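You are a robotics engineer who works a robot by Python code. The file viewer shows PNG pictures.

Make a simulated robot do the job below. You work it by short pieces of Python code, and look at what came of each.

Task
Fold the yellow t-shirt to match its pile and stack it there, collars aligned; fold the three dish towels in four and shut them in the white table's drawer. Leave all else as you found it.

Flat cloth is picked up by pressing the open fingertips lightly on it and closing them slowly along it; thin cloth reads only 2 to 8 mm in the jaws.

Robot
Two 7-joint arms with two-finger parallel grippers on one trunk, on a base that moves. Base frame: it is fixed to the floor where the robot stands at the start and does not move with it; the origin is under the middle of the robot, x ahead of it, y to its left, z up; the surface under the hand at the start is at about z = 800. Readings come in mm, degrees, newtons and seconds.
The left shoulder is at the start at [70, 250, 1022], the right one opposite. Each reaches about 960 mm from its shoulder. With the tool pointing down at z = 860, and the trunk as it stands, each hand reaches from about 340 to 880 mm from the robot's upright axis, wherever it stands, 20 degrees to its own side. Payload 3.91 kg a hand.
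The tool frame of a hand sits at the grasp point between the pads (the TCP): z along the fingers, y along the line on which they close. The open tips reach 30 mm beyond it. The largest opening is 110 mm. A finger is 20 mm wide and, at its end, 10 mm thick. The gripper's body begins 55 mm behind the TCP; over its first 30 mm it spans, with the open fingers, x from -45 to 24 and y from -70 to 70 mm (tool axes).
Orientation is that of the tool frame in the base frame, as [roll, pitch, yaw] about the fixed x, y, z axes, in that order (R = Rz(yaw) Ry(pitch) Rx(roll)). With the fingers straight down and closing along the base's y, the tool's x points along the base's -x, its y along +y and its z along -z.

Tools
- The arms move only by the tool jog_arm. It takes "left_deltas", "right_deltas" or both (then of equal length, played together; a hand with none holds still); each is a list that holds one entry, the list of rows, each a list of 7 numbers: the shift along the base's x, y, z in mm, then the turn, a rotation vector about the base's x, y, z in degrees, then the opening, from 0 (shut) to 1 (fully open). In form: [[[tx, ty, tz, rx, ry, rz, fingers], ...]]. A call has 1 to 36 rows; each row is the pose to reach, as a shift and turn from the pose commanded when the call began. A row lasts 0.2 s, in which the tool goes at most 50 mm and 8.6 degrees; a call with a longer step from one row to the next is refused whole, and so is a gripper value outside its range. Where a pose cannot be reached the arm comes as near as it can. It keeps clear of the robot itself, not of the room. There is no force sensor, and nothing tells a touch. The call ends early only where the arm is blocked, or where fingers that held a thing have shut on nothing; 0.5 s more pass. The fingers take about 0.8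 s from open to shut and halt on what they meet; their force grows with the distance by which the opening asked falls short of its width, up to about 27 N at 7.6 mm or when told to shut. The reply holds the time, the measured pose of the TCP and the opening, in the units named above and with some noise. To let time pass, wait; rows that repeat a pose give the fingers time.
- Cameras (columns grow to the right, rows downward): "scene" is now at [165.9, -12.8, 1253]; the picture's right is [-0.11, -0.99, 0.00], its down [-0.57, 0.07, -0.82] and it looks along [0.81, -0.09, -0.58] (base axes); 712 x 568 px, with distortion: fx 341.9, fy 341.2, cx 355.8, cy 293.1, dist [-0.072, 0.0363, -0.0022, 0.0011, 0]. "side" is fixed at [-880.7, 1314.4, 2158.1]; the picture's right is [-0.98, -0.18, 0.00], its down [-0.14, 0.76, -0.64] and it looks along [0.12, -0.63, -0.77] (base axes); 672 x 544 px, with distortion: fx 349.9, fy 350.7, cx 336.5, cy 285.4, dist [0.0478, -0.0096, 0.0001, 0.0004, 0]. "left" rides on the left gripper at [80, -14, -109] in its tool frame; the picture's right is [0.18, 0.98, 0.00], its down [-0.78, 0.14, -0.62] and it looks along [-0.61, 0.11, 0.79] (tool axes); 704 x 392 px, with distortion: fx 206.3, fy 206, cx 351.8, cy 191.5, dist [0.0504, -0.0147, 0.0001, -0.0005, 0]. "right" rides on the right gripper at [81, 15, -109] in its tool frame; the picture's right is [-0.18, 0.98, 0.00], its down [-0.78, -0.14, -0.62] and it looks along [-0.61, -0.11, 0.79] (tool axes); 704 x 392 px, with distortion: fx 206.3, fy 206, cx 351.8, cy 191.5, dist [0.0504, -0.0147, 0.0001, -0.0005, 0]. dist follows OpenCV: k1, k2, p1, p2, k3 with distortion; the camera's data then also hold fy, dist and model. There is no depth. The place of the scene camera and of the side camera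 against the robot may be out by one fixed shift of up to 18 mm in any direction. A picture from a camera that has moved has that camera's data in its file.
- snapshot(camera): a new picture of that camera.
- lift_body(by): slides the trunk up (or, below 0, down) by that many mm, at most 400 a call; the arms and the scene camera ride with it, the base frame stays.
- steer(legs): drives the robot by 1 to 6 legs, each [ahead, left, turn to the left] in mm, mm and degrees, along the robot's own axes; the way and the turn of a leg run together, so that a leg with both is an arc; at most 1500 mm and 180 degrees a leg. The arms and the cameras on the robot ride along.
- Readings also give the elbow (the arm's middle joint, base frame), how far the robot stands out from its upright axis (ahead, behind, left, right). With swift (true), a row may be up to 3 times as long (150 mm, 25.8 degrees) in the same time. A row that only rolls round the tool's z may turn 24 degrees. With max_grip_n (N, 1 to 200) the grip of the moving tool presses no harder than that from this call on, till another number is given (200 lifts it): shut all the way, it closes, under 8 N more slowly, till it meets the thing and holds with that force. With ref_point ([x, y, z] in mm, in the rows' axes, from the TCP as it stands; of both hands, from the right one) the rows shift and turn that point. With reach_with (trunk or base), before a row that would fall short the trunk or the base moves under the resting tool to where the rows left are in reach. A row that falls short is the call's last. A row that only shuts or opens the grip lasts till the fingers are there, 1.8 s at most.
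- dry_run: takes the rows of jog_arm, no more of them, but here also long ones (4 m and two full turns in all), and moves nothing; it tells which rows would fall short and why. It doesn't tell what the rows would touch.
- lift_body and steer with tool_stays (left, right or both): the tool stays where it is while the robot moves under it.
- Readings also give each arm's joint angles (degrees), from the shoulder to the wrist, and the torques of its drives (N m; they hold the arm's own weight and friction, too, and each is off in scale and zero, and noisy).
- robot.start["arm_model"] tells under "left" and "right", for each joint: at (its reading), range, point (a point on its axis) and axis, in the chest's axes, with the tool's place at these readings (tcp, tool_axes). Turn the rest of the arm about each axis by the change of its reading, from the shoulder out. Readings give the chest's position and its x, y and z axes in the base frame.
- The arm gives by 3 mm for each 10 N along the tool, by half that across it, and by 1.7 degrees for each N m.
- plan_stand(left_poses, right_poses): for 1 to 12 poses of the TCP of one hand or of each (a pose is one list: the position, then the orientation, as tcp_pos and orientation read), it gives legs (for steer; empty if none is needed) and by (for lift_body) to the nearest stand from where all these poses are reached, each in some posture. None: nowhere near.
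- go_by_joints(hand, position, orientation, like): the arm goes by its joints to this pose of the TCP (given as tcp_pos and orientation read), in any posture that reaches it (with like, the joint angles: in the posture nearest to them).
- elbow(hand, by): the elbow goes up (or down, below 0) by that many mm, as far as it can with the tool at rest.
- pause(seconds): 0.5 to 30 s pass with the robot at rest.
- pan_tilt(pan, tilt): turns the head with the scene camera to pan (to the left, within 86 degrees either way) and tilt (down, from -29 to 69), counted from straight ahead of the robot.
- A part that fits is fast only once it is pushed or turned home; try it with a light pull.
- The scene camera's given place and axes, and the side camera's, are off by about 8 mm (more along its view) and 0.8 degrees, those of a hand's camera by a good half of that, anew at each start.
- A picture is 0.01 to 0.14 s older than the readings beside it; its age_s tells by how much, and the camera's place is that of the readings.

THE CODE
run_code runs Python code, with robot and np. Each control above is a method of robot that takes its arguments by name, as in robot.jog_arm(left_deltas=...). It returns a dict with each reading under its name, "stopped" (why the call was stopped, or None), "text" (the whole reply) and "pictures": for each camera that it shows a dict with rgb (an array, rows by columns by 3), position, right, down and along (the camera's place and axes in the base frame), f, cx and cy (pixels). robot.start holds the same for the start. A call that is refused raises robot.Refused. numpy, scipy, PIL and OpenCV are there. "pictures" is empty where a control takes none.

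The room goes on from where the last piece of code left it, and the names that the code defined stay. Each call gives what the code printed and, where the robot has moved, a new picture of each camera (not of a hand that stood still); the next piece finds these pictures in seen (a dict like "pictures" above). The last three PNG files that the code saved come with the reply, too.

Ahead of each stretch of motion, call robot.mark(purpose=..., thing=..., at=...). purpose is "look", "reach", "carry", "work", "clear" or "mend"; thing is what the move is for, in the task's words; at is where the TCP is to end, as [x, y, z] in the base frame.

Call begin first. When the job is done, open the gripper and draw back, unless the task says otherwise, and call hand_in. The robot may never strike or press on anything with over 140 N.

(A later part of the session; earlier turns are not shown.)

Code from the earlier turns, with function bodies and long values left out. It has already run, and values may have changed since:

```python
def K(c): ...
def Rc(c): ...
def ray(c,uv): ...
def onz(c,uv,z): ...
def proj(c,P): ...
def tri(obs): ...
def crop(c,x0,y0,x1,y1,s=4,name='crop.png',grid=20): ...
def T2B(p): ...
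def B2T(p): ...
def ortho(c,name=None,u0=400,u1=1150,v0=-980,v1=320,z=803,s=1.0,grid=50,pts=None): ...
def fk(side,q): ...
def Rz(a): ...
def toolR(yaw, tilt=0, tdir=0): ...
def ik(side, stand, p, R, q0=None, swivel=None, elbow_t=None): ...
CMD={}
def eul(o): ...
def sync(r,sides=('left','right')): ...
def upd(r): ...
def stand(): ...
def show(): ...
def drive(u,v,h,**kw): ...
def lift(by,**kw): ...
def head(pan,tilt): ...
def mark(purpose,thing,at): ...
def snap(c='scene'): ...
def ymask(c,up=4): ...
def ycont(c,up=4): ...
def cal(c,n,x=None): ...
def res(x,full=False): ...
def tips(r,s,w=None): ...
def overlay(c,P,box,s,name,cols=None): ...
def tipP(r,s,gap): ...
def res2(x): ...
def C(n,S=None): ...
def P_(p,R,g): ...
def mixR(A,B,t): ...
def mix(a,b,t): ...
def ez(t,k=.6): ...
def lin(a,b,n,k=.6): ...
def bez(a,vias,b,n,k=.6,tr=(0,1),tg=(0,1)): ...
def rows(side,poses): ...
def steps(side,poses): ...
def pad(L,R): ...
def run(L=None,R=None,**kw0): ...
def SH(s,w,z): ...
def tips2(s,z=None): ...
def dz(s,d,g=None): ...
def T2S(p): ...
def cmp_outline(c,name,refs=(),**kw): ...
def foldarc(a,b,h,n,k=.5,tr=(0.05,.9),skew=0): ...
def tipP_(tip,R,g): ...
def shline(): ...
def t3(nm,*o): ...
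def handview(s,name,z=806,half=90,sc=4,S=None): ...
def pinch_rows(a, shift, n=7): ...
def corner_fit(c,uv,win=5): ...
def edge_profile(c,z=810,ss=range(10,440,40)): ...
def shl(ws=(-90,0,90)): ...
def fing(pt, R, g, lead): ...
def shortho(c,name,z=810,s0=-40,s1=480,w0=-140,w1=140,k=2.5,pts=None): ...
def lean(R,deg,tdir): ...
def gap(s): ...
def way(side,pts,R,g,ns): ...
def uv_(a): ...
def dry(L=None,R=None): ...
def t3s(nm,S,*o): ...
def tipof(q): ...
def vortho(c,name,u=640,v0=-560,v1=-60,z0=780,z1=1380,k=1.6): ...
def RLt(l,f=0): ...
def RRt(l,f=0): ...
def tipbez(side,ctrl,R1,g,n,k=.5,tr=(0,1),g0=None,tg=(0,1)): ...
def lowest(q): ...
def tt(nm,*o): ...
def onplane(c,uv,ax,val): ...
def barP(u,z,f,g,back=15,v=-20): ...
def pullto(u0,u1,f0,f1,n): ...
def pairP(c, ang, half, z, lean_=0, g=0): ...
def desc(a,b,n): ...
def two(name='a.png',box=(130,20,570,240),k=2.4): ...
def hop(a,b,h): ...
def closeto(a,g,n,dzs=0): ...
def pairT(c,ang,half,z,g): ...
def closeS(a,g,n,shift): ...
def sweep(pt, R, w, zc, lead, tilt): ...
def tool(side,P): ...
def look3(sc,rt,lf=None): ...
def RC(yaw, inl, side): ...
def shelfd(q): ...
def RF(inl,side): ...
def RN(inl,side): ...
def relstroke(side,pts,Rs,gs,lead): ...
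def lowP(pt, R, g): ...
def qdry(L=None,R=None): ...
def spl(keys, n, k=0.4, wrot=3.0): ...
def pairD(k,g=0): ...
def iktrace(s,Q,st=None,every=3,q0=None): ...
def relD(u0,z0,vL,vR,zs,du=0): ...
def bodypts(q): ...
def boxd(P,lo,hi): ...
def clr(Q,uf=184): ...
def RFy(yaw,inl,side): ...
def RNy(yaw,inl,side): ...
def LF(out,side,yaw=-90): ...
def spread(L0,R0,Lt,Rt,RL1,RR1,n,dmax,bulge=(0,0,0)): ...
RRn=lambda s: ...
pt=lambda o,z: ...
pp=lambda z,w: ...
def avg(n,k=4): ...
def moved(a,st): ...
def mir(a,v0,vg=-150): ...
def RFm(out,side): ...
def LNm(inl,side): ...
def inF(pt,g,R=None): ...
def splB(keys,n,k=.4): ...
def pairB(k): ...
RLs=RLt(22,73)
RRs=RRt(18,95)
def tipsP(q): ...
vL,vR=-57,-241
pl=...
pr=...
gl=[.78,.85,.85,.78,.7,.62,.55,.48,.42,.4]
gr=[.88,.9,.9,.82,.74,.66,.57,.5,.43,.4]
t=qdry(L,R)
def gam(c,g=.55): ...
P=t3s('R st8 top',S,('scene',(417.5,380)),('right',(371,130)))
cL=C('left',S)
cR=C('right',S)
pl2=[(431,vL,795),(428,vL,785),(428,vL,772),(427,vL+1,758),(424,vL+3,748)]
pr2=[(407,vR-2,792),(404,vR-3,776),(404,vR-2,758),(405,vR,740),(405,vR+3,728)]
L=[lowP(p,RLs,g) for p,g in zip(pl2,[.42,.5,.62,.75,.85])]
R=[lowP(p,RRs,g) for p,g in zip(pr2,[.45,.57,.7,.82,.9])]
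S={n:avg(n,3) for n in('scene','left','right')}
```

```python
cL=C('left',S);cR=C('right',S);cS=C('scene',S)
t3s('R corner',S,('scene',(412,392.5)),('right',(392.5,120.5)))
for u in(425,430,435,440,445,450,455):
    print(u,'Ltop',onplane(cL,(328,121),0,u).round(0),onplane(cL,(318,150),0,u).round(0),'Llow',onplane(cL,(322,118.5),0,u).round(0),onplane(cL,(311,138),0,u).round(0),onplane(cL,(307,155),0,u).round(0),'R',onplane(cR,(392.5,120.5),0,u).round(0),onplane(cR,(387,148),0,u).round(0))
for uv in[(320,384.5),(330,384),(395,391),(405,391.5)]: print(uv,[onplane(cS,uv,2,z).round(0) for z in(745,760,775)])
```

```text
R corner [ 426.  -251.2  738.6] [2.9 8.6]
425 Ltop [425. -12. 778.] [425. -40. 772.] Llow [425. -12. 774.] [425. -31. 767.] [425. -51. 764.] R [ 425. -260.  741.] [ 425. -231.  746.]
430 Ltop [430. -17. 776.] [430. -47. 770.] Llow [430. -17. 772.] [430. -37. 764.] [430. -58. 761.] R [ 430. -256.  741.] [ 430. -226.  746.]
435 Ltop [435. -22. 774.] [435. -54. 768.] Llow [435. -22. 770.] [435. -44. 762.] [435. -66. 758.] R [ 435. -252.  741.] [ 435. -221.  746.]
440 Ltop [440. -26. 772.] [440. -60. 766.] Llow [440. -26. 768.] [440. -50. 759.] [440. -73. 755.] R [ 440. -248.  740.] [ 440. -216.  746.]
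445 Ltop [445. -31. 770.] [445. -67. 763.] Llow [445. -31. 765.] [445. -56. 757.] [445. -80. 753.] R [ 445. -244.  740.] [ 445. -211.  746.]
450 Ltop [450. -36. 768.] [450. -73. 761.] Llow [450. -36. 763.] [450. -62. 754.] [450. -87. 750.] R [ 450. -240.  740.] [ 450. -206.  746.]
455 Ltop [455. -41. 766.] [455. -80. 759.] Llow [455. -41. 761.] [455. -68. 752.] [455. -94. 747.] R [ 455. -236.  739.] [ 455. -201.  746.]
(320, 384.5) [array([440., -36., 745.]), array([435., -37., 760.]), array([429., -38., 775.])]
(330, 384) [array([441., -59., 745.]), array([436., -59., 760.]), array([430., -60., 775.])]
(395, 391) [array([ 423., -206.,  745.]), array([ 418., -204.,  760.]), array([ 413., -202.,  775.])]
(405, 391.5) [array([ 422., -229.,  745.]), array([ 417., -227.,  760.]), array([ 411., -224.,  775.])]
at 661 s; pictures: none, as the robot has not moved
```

```python
vL,vR=-61,-229
pl=[(448,vL+2,741),(472,vL,741),(472,vL,747),(464,vL,749),(454,vL,752.5),(446,vL,757.5),(440,vL,764.5),(434,vL,774.5),(431,vL,785),(430,vL,793),(430,vL,796)]
pr=[(430,vR-4,730),(454,vR,733),(456,vR,741),(448,vR,748),(438,vR,755),(429,vR,764),(422,vR,776),(418,vR,786),(416,vR,794),(415,vR,799),(415,vR,800)]
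gl=[.9,.9,.85,.8,.74,.68,.6,.52,.44,.38,.36];gr=[.9,.9,.84,.78,.7,.62,.54,.46,.4,.36,.36]
L=[lowP(p,RLs,g) for p,g in zip(pl,gl)];R=[lowP(p,RRs,g) for p,g in zip(pr,gr)]
print(clr(L),clr(R),min(bodypts(q)[:,2].min() for q in L))
t=qdry(L,R);print(t)
if 'every row' in t:
    mark('mend','blue dish towel',L[-1]['p'])
    run(L,R);show()
    S={n:avg(n,3) for n in('scene','left','right')}
    crop(gam(S['left'],.7),270,80,430,230,6,'a.png',10);crop(gam(S['right'],.7),290,80,450,230,6,'b.png',10);crop(gam(S['scene'],.7),300,350,440,415,9,'c.png',10)
```

```text
{'table': np.float64(33.8), 'lw': np.float64(125.7), 'rw': np.float64(92.1), 'front': np.float64(113.7)} {'table': np.float64(74.2), 'lw': np.float64(344.5), 'rw': np.float64(36.5), 'front': np.float64(115.5)} 741.8091652159832
every row is in reach
t 663.5 stopped None stand [  17.6 -110.8   -0.2 1296.1] out [430.0, 290.0, 520.0, 560.0]
  left tcp [408.4 -51.3 823.6] cmd [409.2 -49.8 823.1] w 39.4 elb [ 338.  332. 1049.] q [  47.   31. -124.  113.  -50.  -80.   30.] tq [13.6  2.3  7.5  6.6 -1.  -0.6  0. ]
  right tcp [ 382.3 -239.7  817.7] cmd [ 384.9 -238.3  817.2] w 39.8 elb [ 257. -593. 1019.] q [  33.   38. -117.  103.  -80.  -88.   32.] tq [ 9.9  5.4  3.7 10.  -1.  -0.7 -0.1]
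at 664 s; pictures: scene, right, left, side, a.png, b.png, c.png
```

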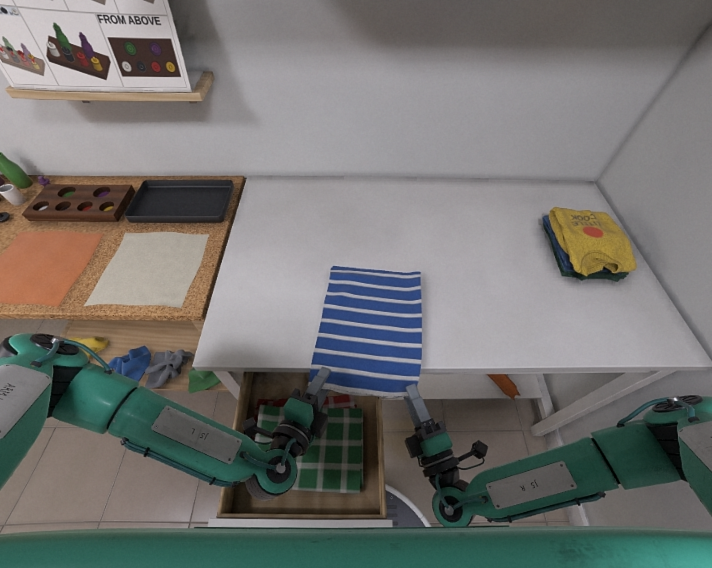

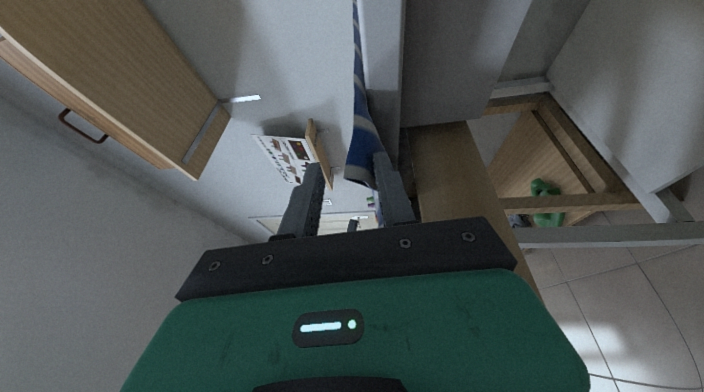

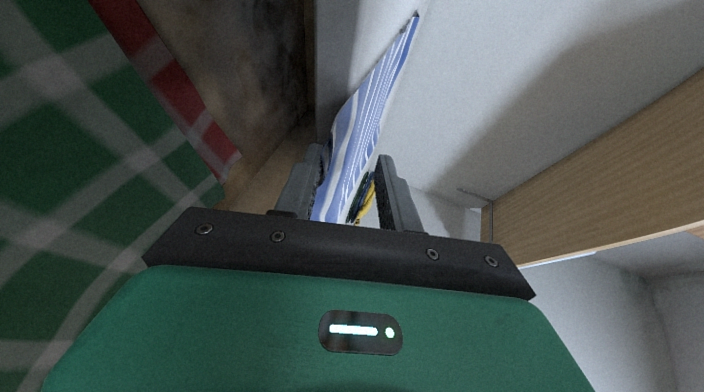

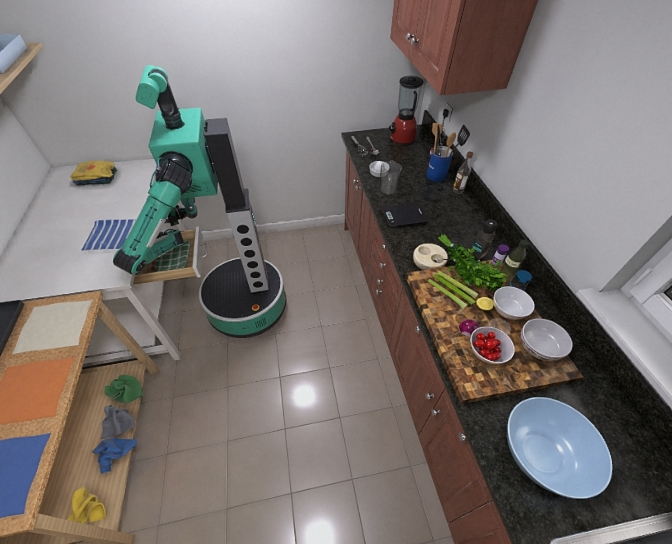

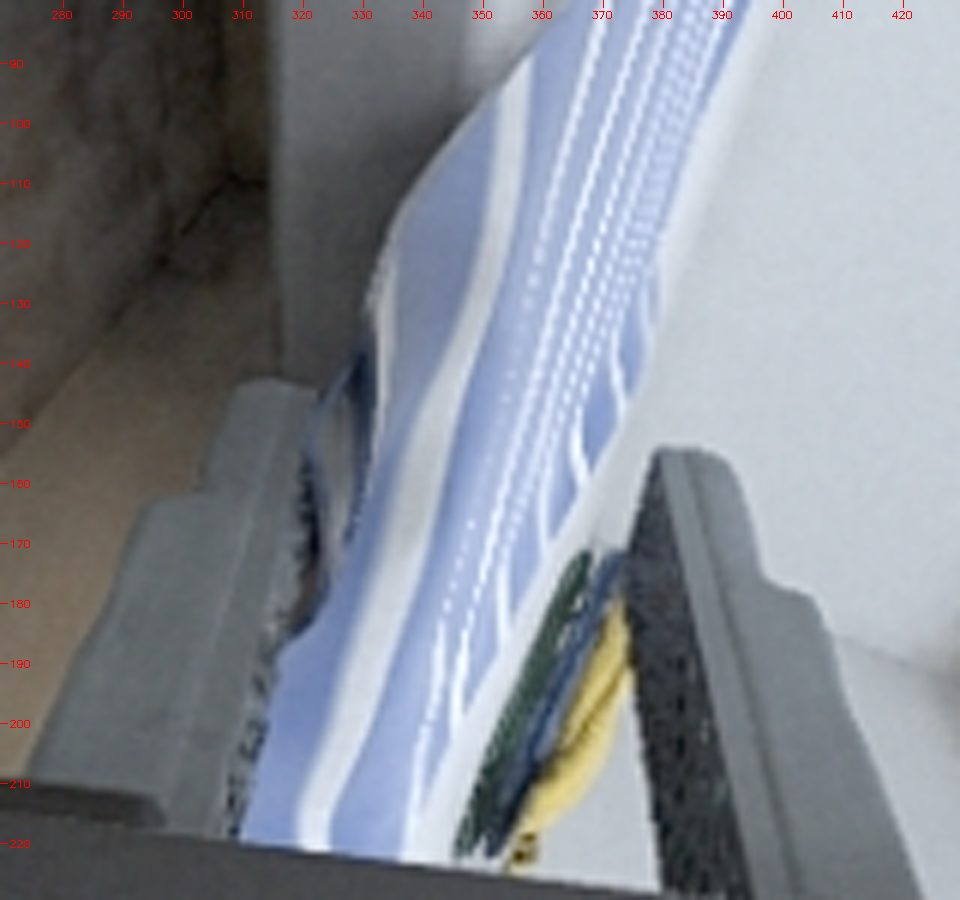

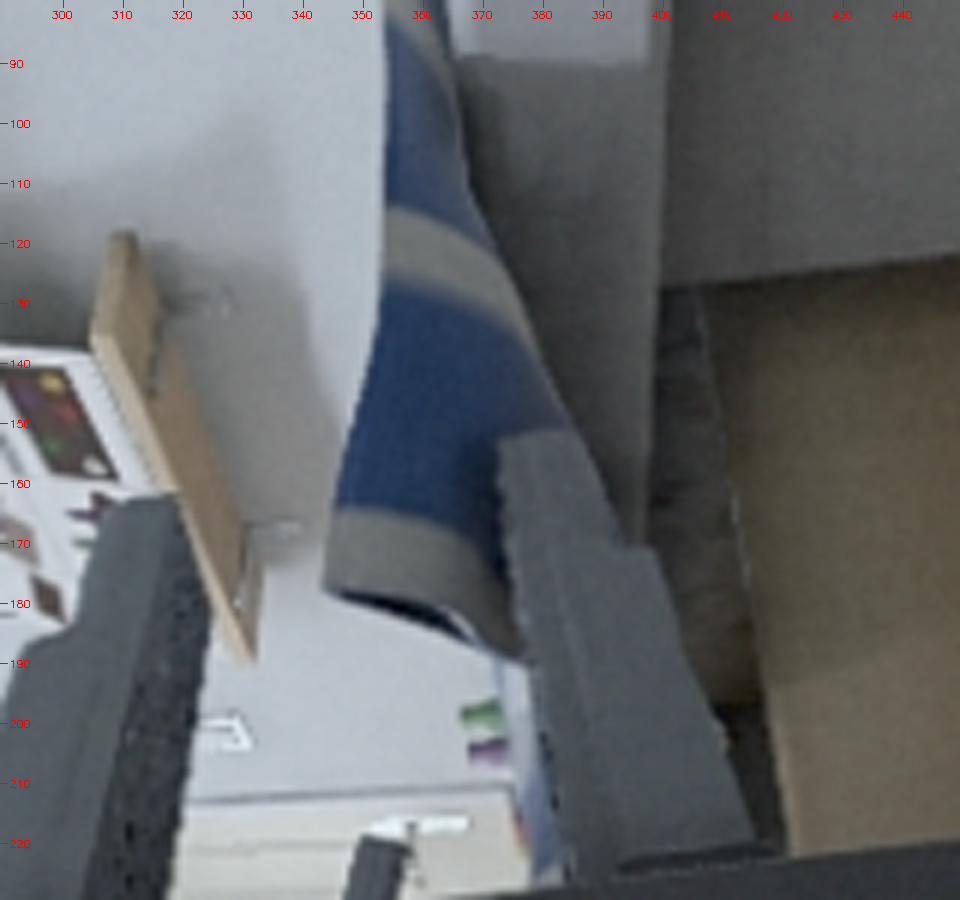

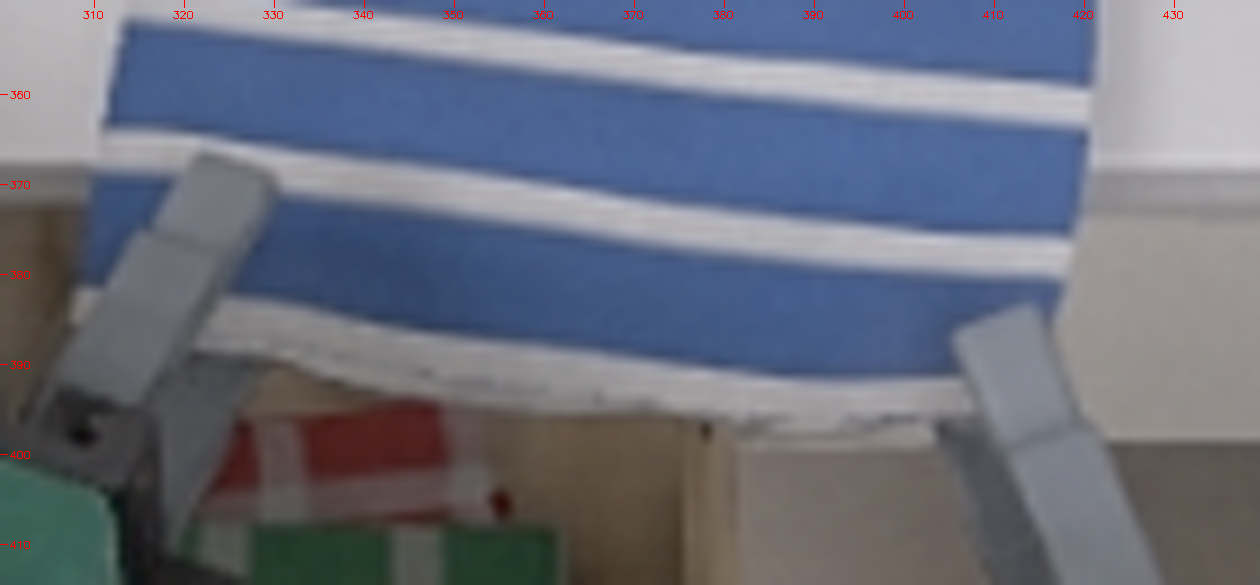

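```python
gs=[.29,.22,.15,.09,.04,0,0]
L=[lowP(pl[-1],RLs,g) for g in gs];R=[lowP(pr[-1],RRs,g) for g in gs]
mark('reach','blue dish towel',L[-1]['p'])
run(L,R);show()
S={n:avg(n,3) for n in('scene','left','right')}
crop(gam(S['left'],.7),270,80,430,230,6,'a.png',10);crop(gam(S['right'],.7),290,80,450,230,6,'b.png',10);crop(gam(S['scene'],.7),300,350,440,415,9,'c.png',10)
```

```text
t 665.0 stopped None stand [  17.6 -110.8   -0.2 1296.1] out [420.0, 290.0, 520.0, 560.0]
  left tcp [401.9 -51.4 804.8] cmd [403.4 -49.8 804.1] w 2.7 elb [ 331.  328. 1038.] q [  45.   30. -124.  110.  -52.  -80.   32.] tq [12.5  1.7  7.2  6.4 -1.  -0.6  0. ]
  right tcp [ 383.8 -240.3  798.1] cmd [ 386.6 -238.3  797.5] w 2.7 elb [ 254. -586. 1011.] q [  32.   37. -117.   99.  -80.  -88.   34.] tq [ 8.8  5.4  4.  10.2 -1.  -0.8 -0.1]
at 665 s; pictures: scene, right, left, side, a.png, b.png, c.png
```

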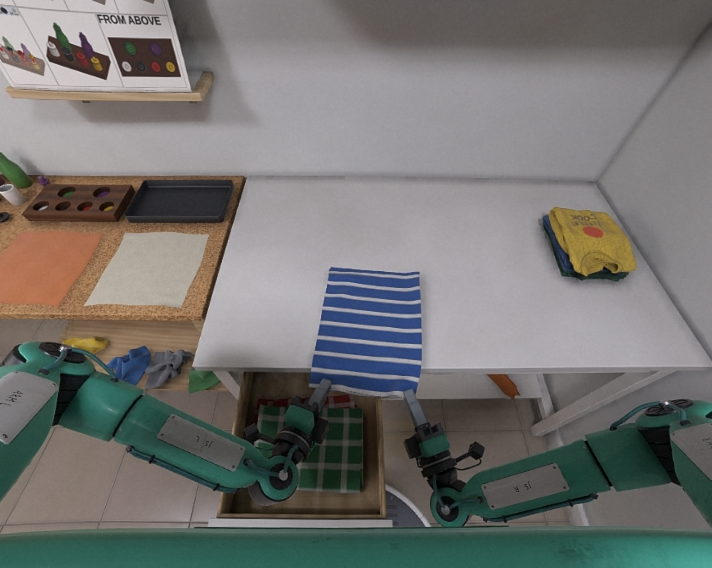

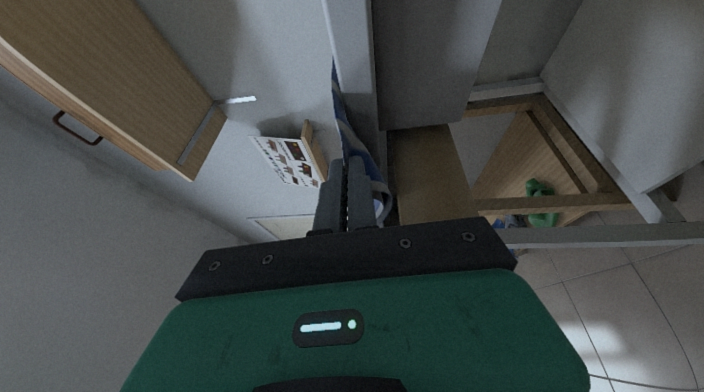

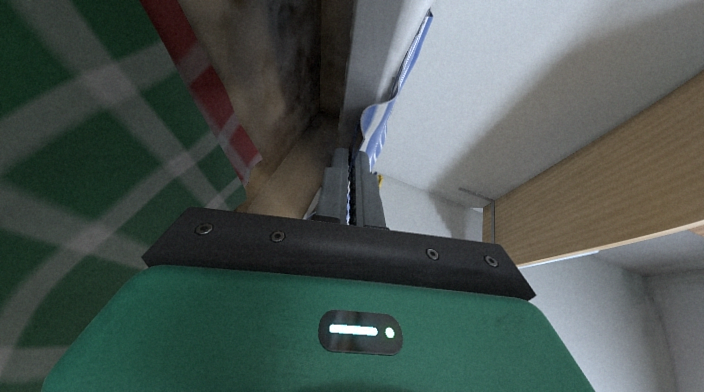

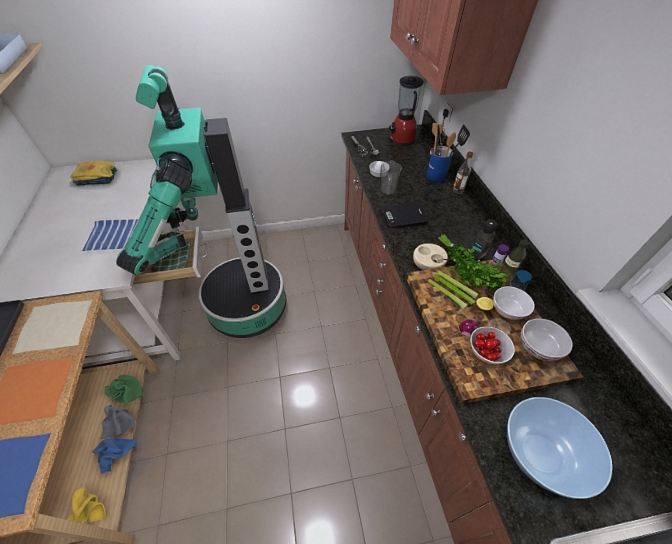

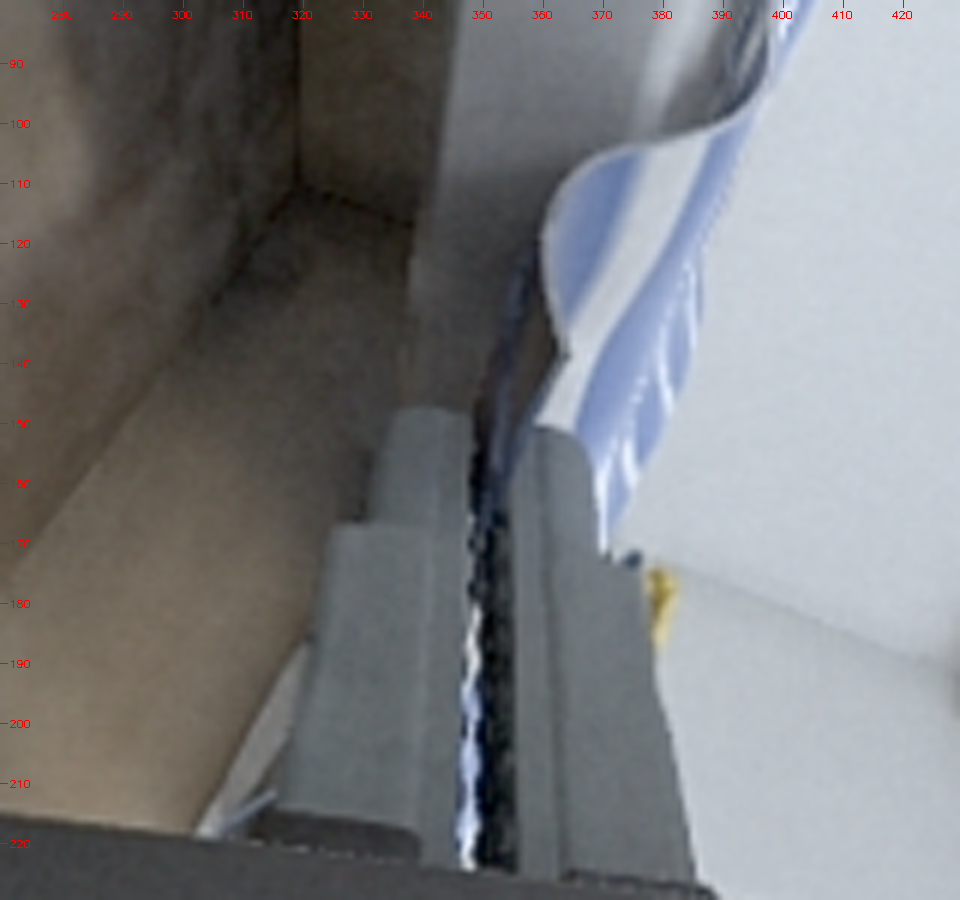

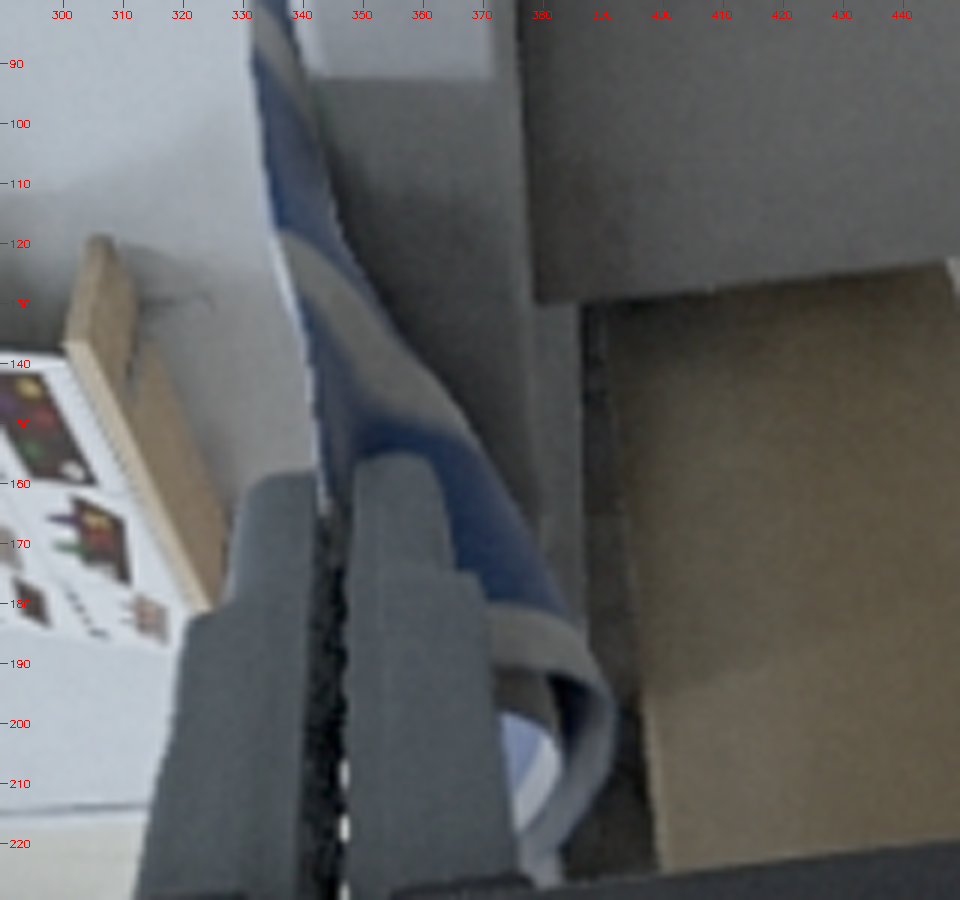

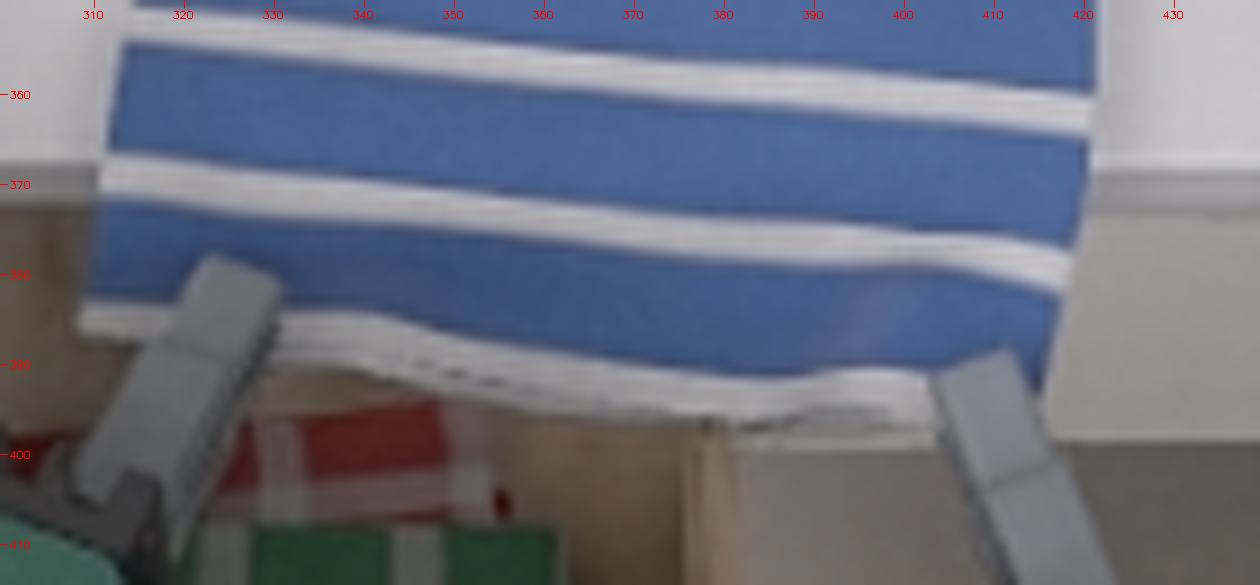

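```python
vc=(vL+vR)/2
keys=[(422.5,vc,798,73,95,22,18),(455,vc,865,50,60,22,18),(485,vc+3,950,22,24,20,16),(498,vc+8,1040,2,2,16,13),(488,vc+14,1145,-4,-4,12,10)]
ks=spl(keys,20,.5)
L=[];R=[]
for i,k in enumerate(ks):
    s_=min(1,(i+1)/12);SP=(vL-vR)+17*s_
    a,b=pairD(k);o=np.array([7.5,0,-2])*(1-s_);a['p']+=o;b['p']-=o;L.append(a);R.append(b)
print(SP,clr(L),clr(R))
t=qdry(L,R);print(t)
if 'every row' in t:
    mark('carry','blue dish towel',L[-1]['p'])
    run(L,R);show()
    S={n:snap(n) for n in('scene','left','right','side')}
    crop(S['scene'],250,190,490,390,4,'a.png',20);crop(S['right'],280,20,420,230,5,'b.png',20);crop(S['left'],290,10,430,230,5,'c.png',20)
```

```text
185 {'table': np.float64(87.9), 'lw': np.float64(127.1), 'rw': np.float64(93.0), 'front': np.float64(110.1)} {'table': np.float64(98.8), 'lw': np.float64(345.2), 'rw': np.float64(37.2), 'front': np.float64(119.1)}
every row is in reach
t 669.5 stopped None stand [  17.6 -110.8   -0.2 1297. ] out [540.0, 290.0, 550.0, 580.0]
  left tcp [ 489.1  -34.9 1176.4] cmd [ 490.   -32.3 1174.3] w 2.7 elb [ 407.  366. 1386.] q [106.  37. -98. 118. 109. -74. -12.] tq [20.5 -0.7 11.5 -2.7 -0.1 -0.7  0.1]
  right tcp [ 487.8 -229.2 1176.8] cmd [ 490.1 -228.7 1174.5] w 2.7 elb [ 387. -619. 1355.] q [101.  43. -92. 119. 106. -81. -15.] tq [18.1 -1.4 10.6 -1.2  0.2 -0.9 -0.2]
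at 671 s; pictures: scene, right, left, side, a.png, b.png, c.png
```

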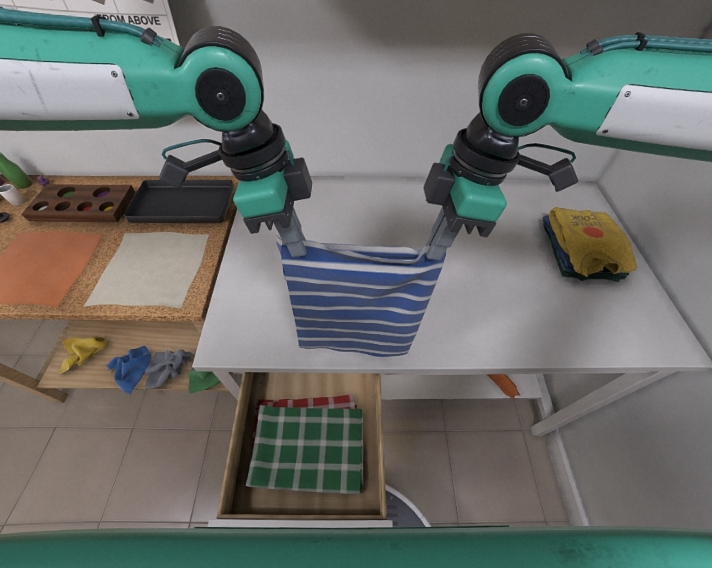

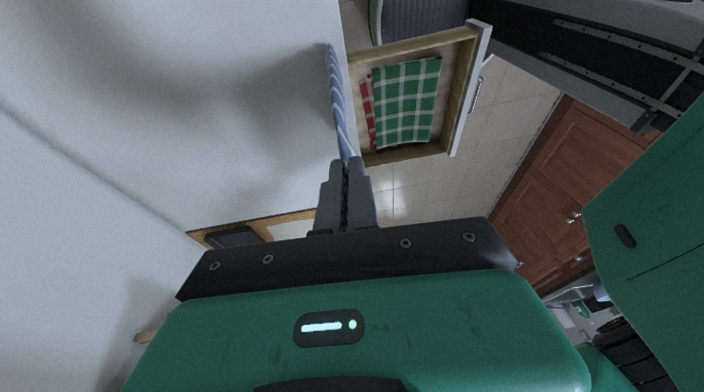

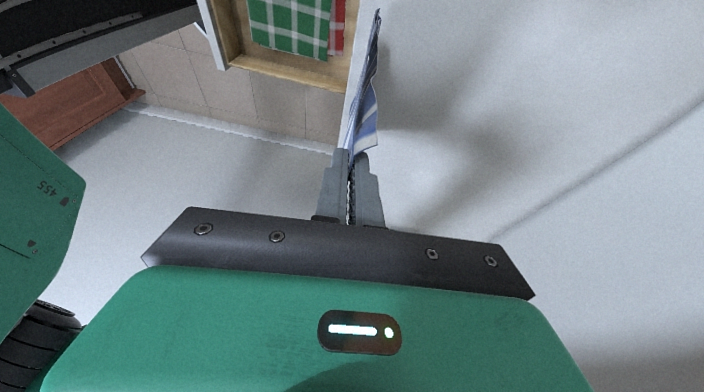

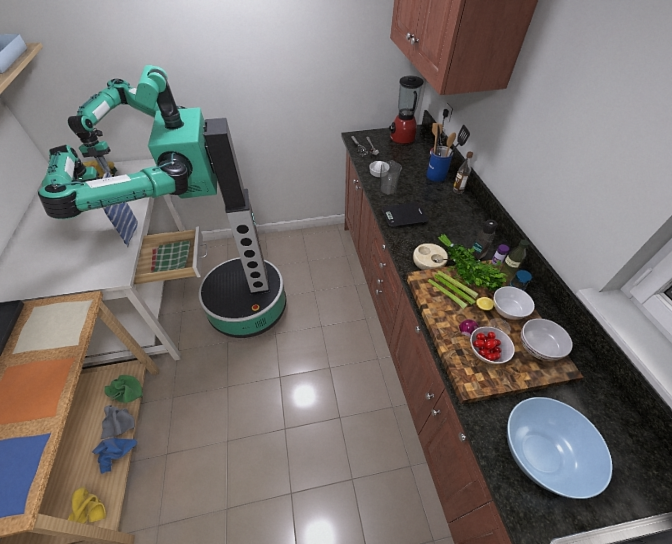

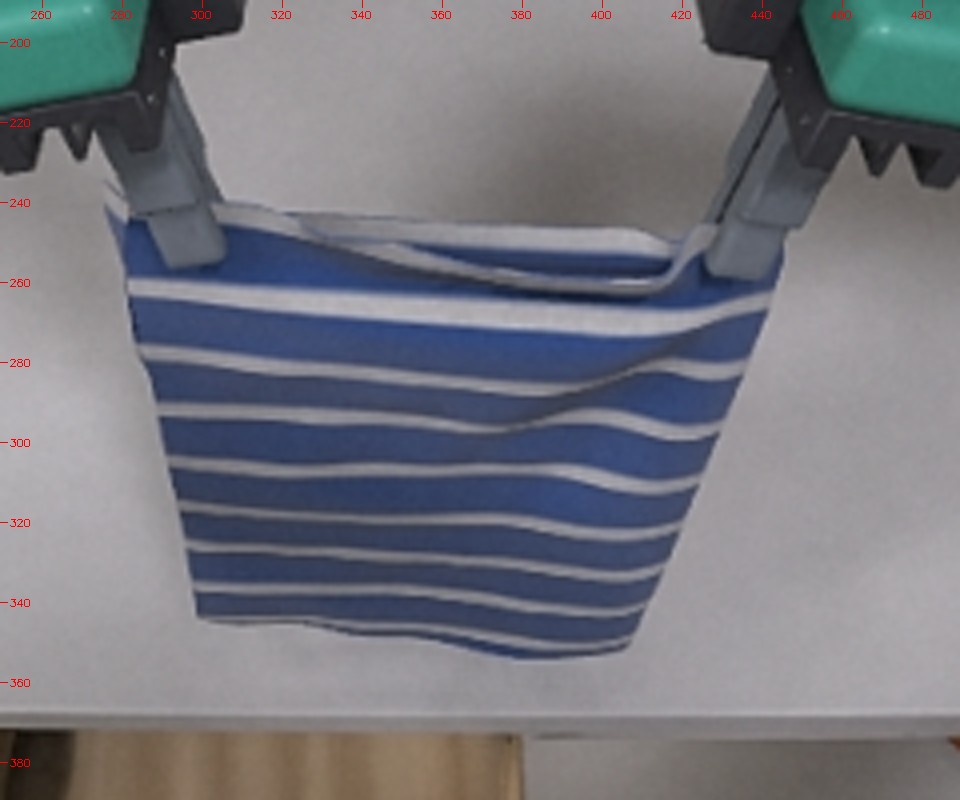

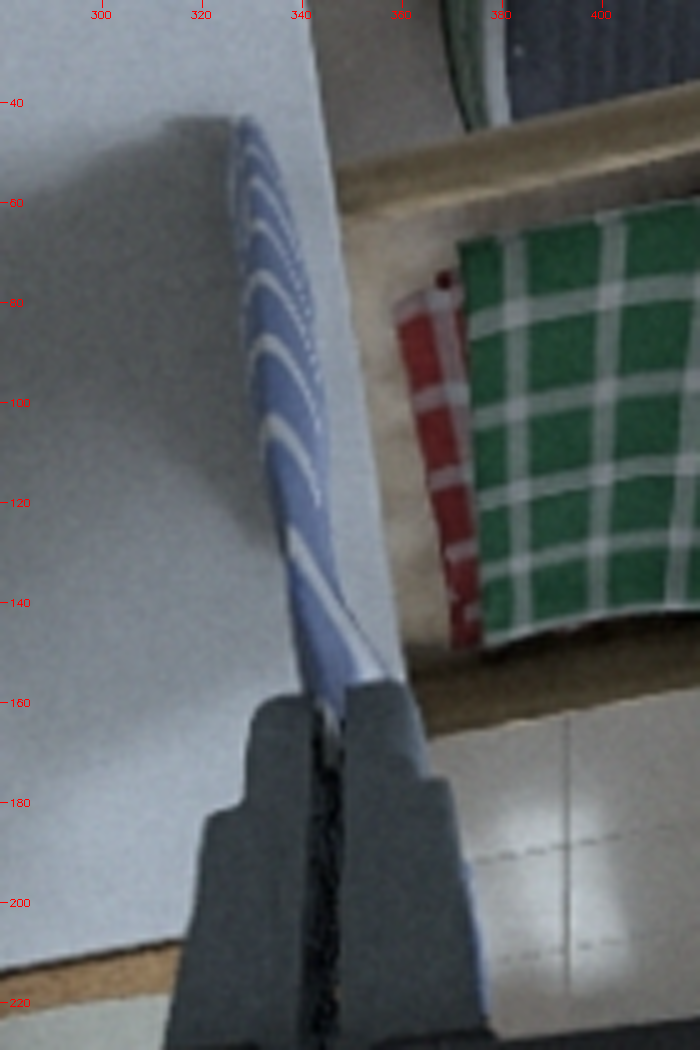

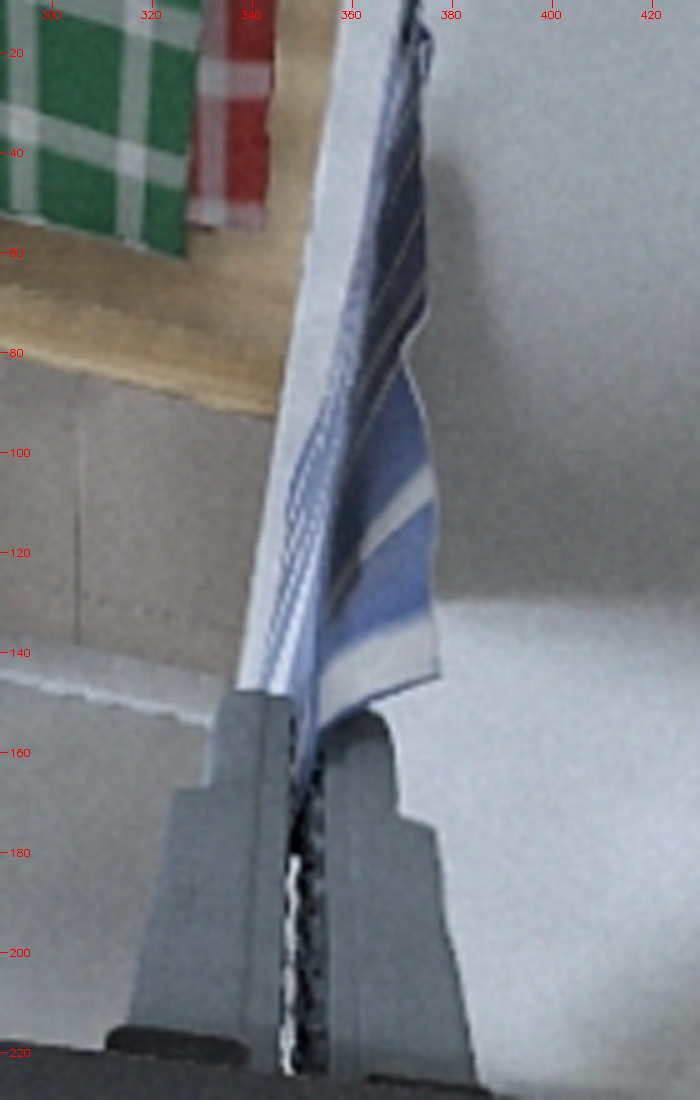

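```python
P1=t3s('botR',S,('scene',(406,351)),('right',(328,43)))
P2=t3s('botL',S,('scene',(299,344)),('left',(379,8)))
cS=C('scene',S);print(onplane(cS,(406,351),0,497).round(0),onplane(cS,(299,344),0,497).round(0))
print(tipof(CMD['left']),tipof(CMD['right']))
mark('carry','blue dish towel',(460,-25,1175))
drive(-11,-14,0);show()
c=C('scene',{'scene':snap('scene')})
crop(c,250,330,450,530,5,'a.png',10)
```

```text
botR [ 494.6 -230.   806.4] [0.2 0.2]
botL [491.    1.3 854.1] [0.7 1.2]
[ 497. -231.  802.] [497.   5. 840.]
[ 488.   -38.5 1145. ] [ 488.  -223.5 1145. ]
t 672.7 stopped None stand [ -11.9  -17.6    0.  1297. ] out [540.0, 290.0, 550.0, 580.0]
  left tcp [ 460.1   63.2 1176.6] cmd [ 460.1   63.2 1176.6] w 2.7 elb [ 377.  463. 1386.] q [106.  37. -98. 117. 109. -74. -12.] tq [20.5 -0.9 11.4 -2.6 -0.1 -0.7  0.1]
  right tcp [ 459.6 -131.  1177.2] cmd [ 459.6 -131.  1177.2] w 2.7 elb [ 361. -520. 1356.] q [101.  43. -92. 119. 106. -82. -14.] tq [17.3 -1.4 10.3 -1.8  0.2 -0.7 -0.1]
at 674 s; pictures: scene, right, left, side, a.png
```

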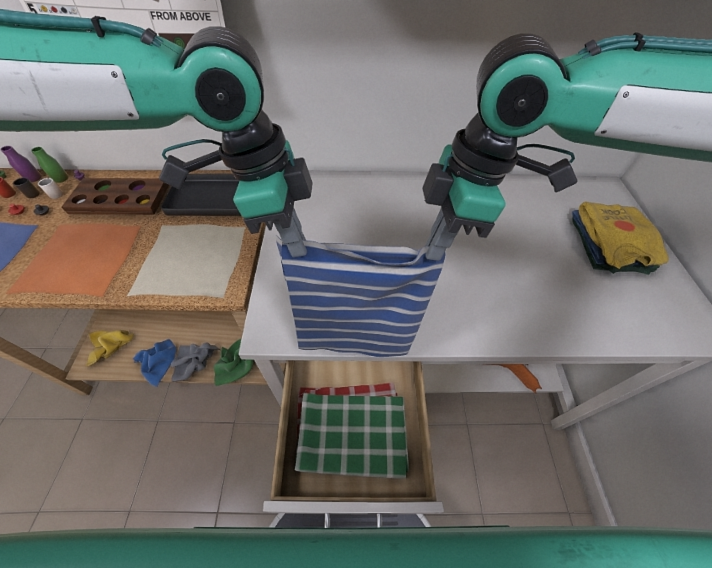

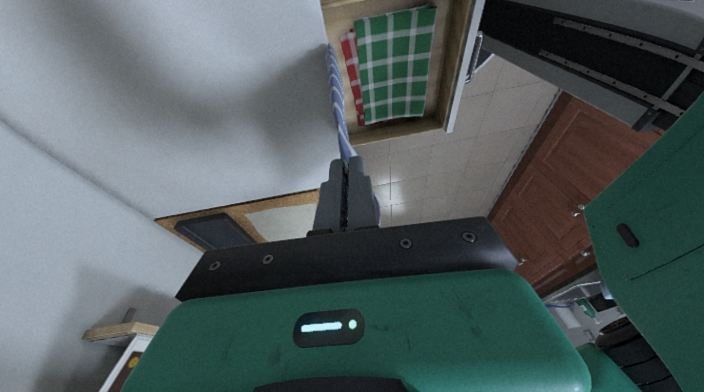

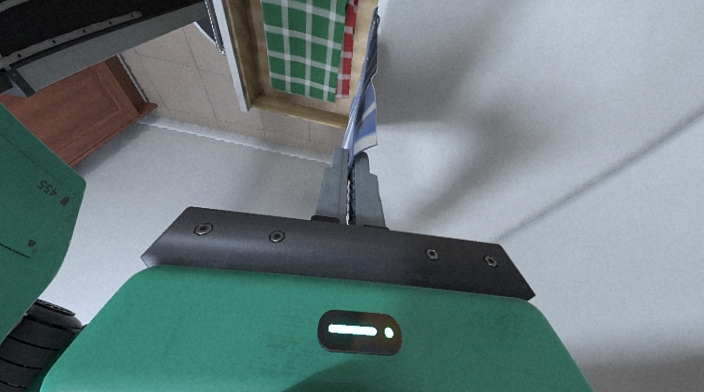

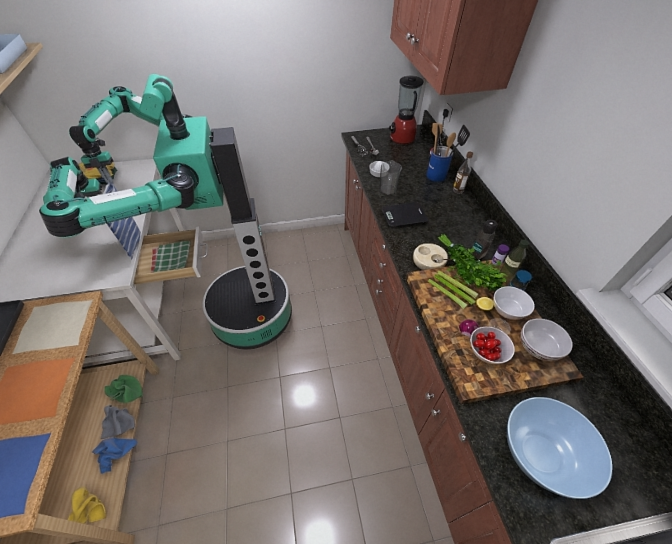

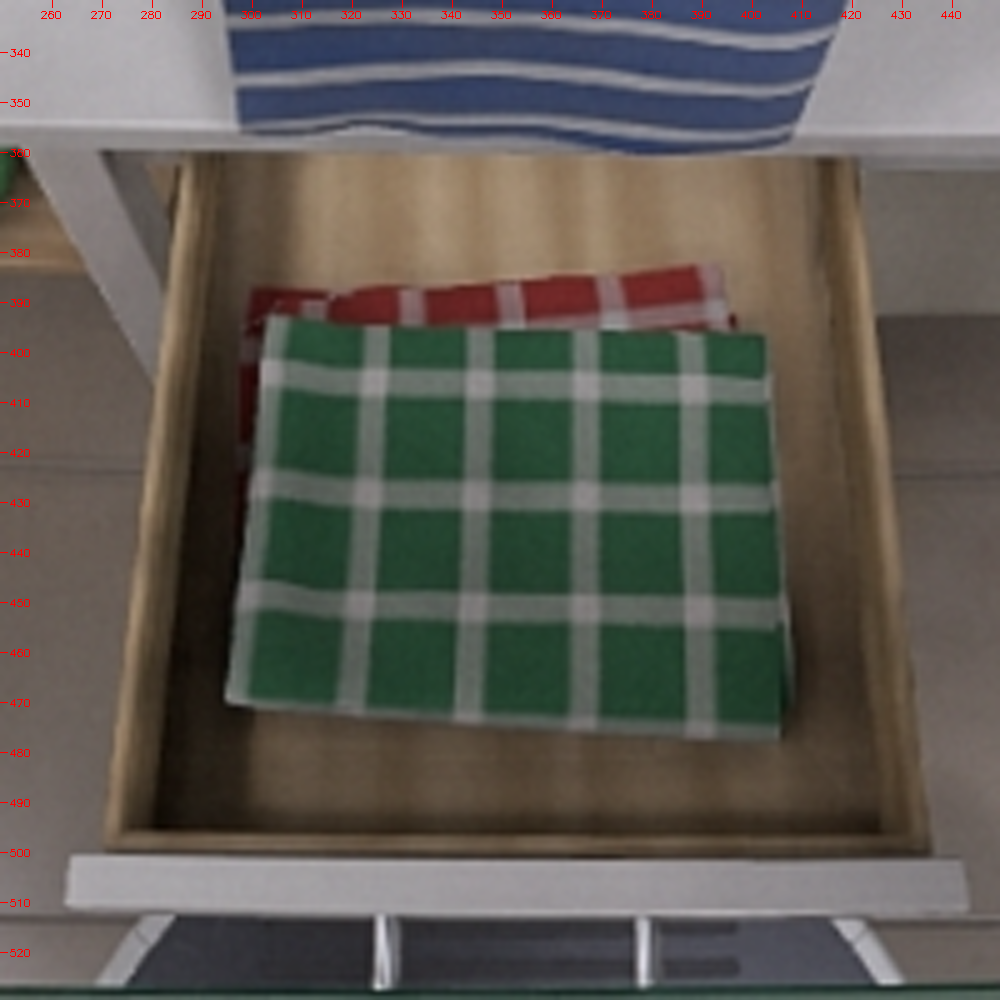

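```python
r=robot.pause(seconds=5);upd(r)
S={n:snap(n) for n in('scene','left','right','side')}
crop(S['scene'],270,300,440,380,6,'a.png',10);crop(S['right'],290,20,380,100,8,'b.png',10);crop(S['left'],330,0,420,80,8,'c.png',10)
print(tipof(CMD['left']),tipof(CMD['right']))
```

```text
[ 458.    56.7 1147.4] [ 457.6 -125.6 1147.8]
at 680 s; pictures: scene, side, a.png, b.png, c.png
```

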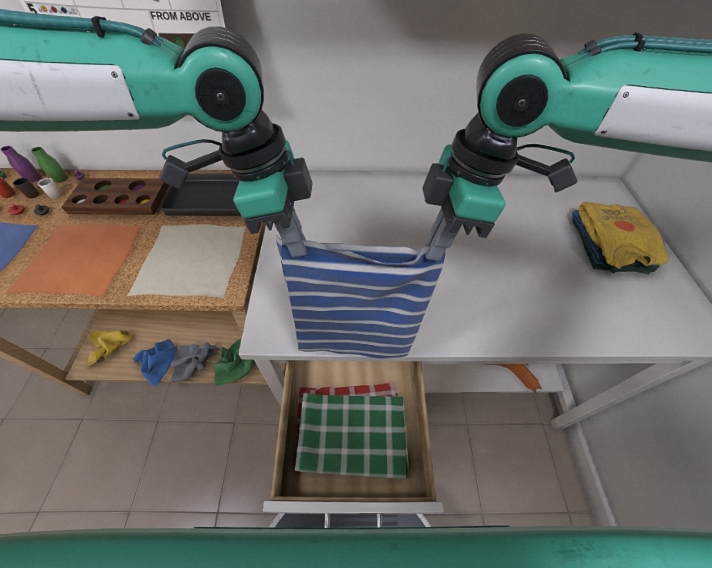

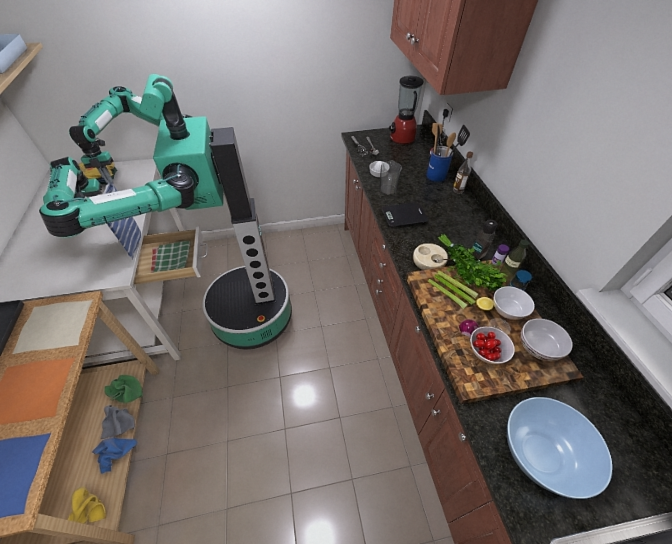

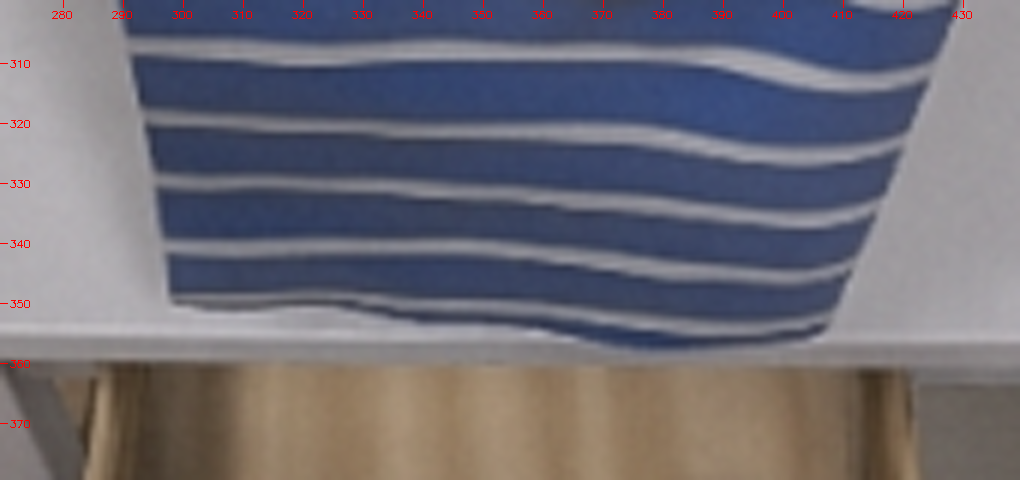

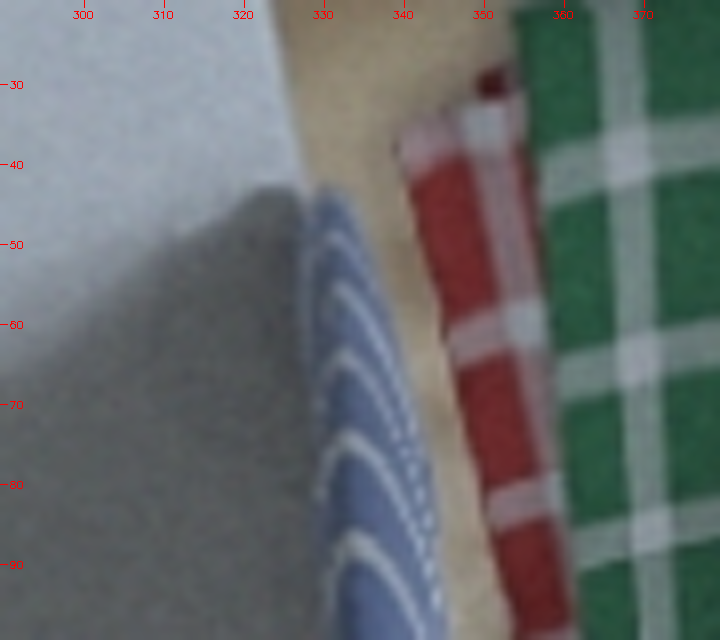

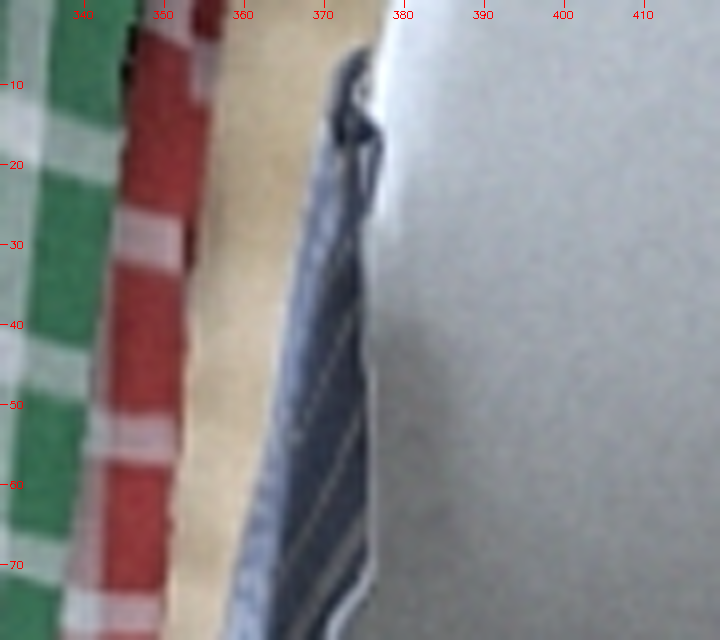

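```python
P1=t3s('botR',S,('scene',(407.5,355)),('right',(330,43)),('side',(140,233)))
P1=t3s('botR',S,('scene',(407.5,355)),('right',(330,43)))
P2=t3s('botL',S,('scene',(298,350)),('left',(375.5,5.5)))
cS=C('scene',S);cR=C('right',S);cL=C('left',S)
for z in(815,825,835,845): print(z,onplane(cS,(407.5,355),2,z).round(0),onplane(cR,(330,43),2,z).round(0),onplane(cS,(298,350),2,z).round(0),onplane(cL,(375.5,5.5),2,z).round(0))
for uv in[(303,393),(403,396.5),(295,470),(406,477)]: print('green',onplane(cS,uv,2,727).round(0))
for uv in[(275,496),(431,497)]: print('inner front',onplane(cS,uv,2,765).round(0))
crop(S['side'],100,200,160,270,12,'a.png',10)
```

```text
botR [ 457.7 -134.7  812.6] [1.6 2.2 0.4]
botR [ 460.3 -133.6  802.6] [1.1 1.5]
botL [454.5  99.9 843.1] [1.8 3.3]
815 [ 453. -133.  815.] [ 461. -135.  815.] [466. 108. 815.] [457.  92. 815.]
825 [ 448. -131.  825.] [ 461. -137.  825.] [461. 106. 825.] [457.  94. 825.]
835 [ 444. -129.  835.] [ 461. -139.  835.] [456. 104. 835.] [457.  95. 835.]
845 [ 439. -127.  845.] [ 461. -141.  845.] [451. 103. 845.] [457.  97. 845.]
green [398. 102. 727.]
green [ 389. -129.  727.]
green [234. 107. 727.]
green [ 220. -121.  727.]
inner front [184. 135. 765.]
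inner front [ 180. -160.  765.]
at 680 s; pictures: a.png
```

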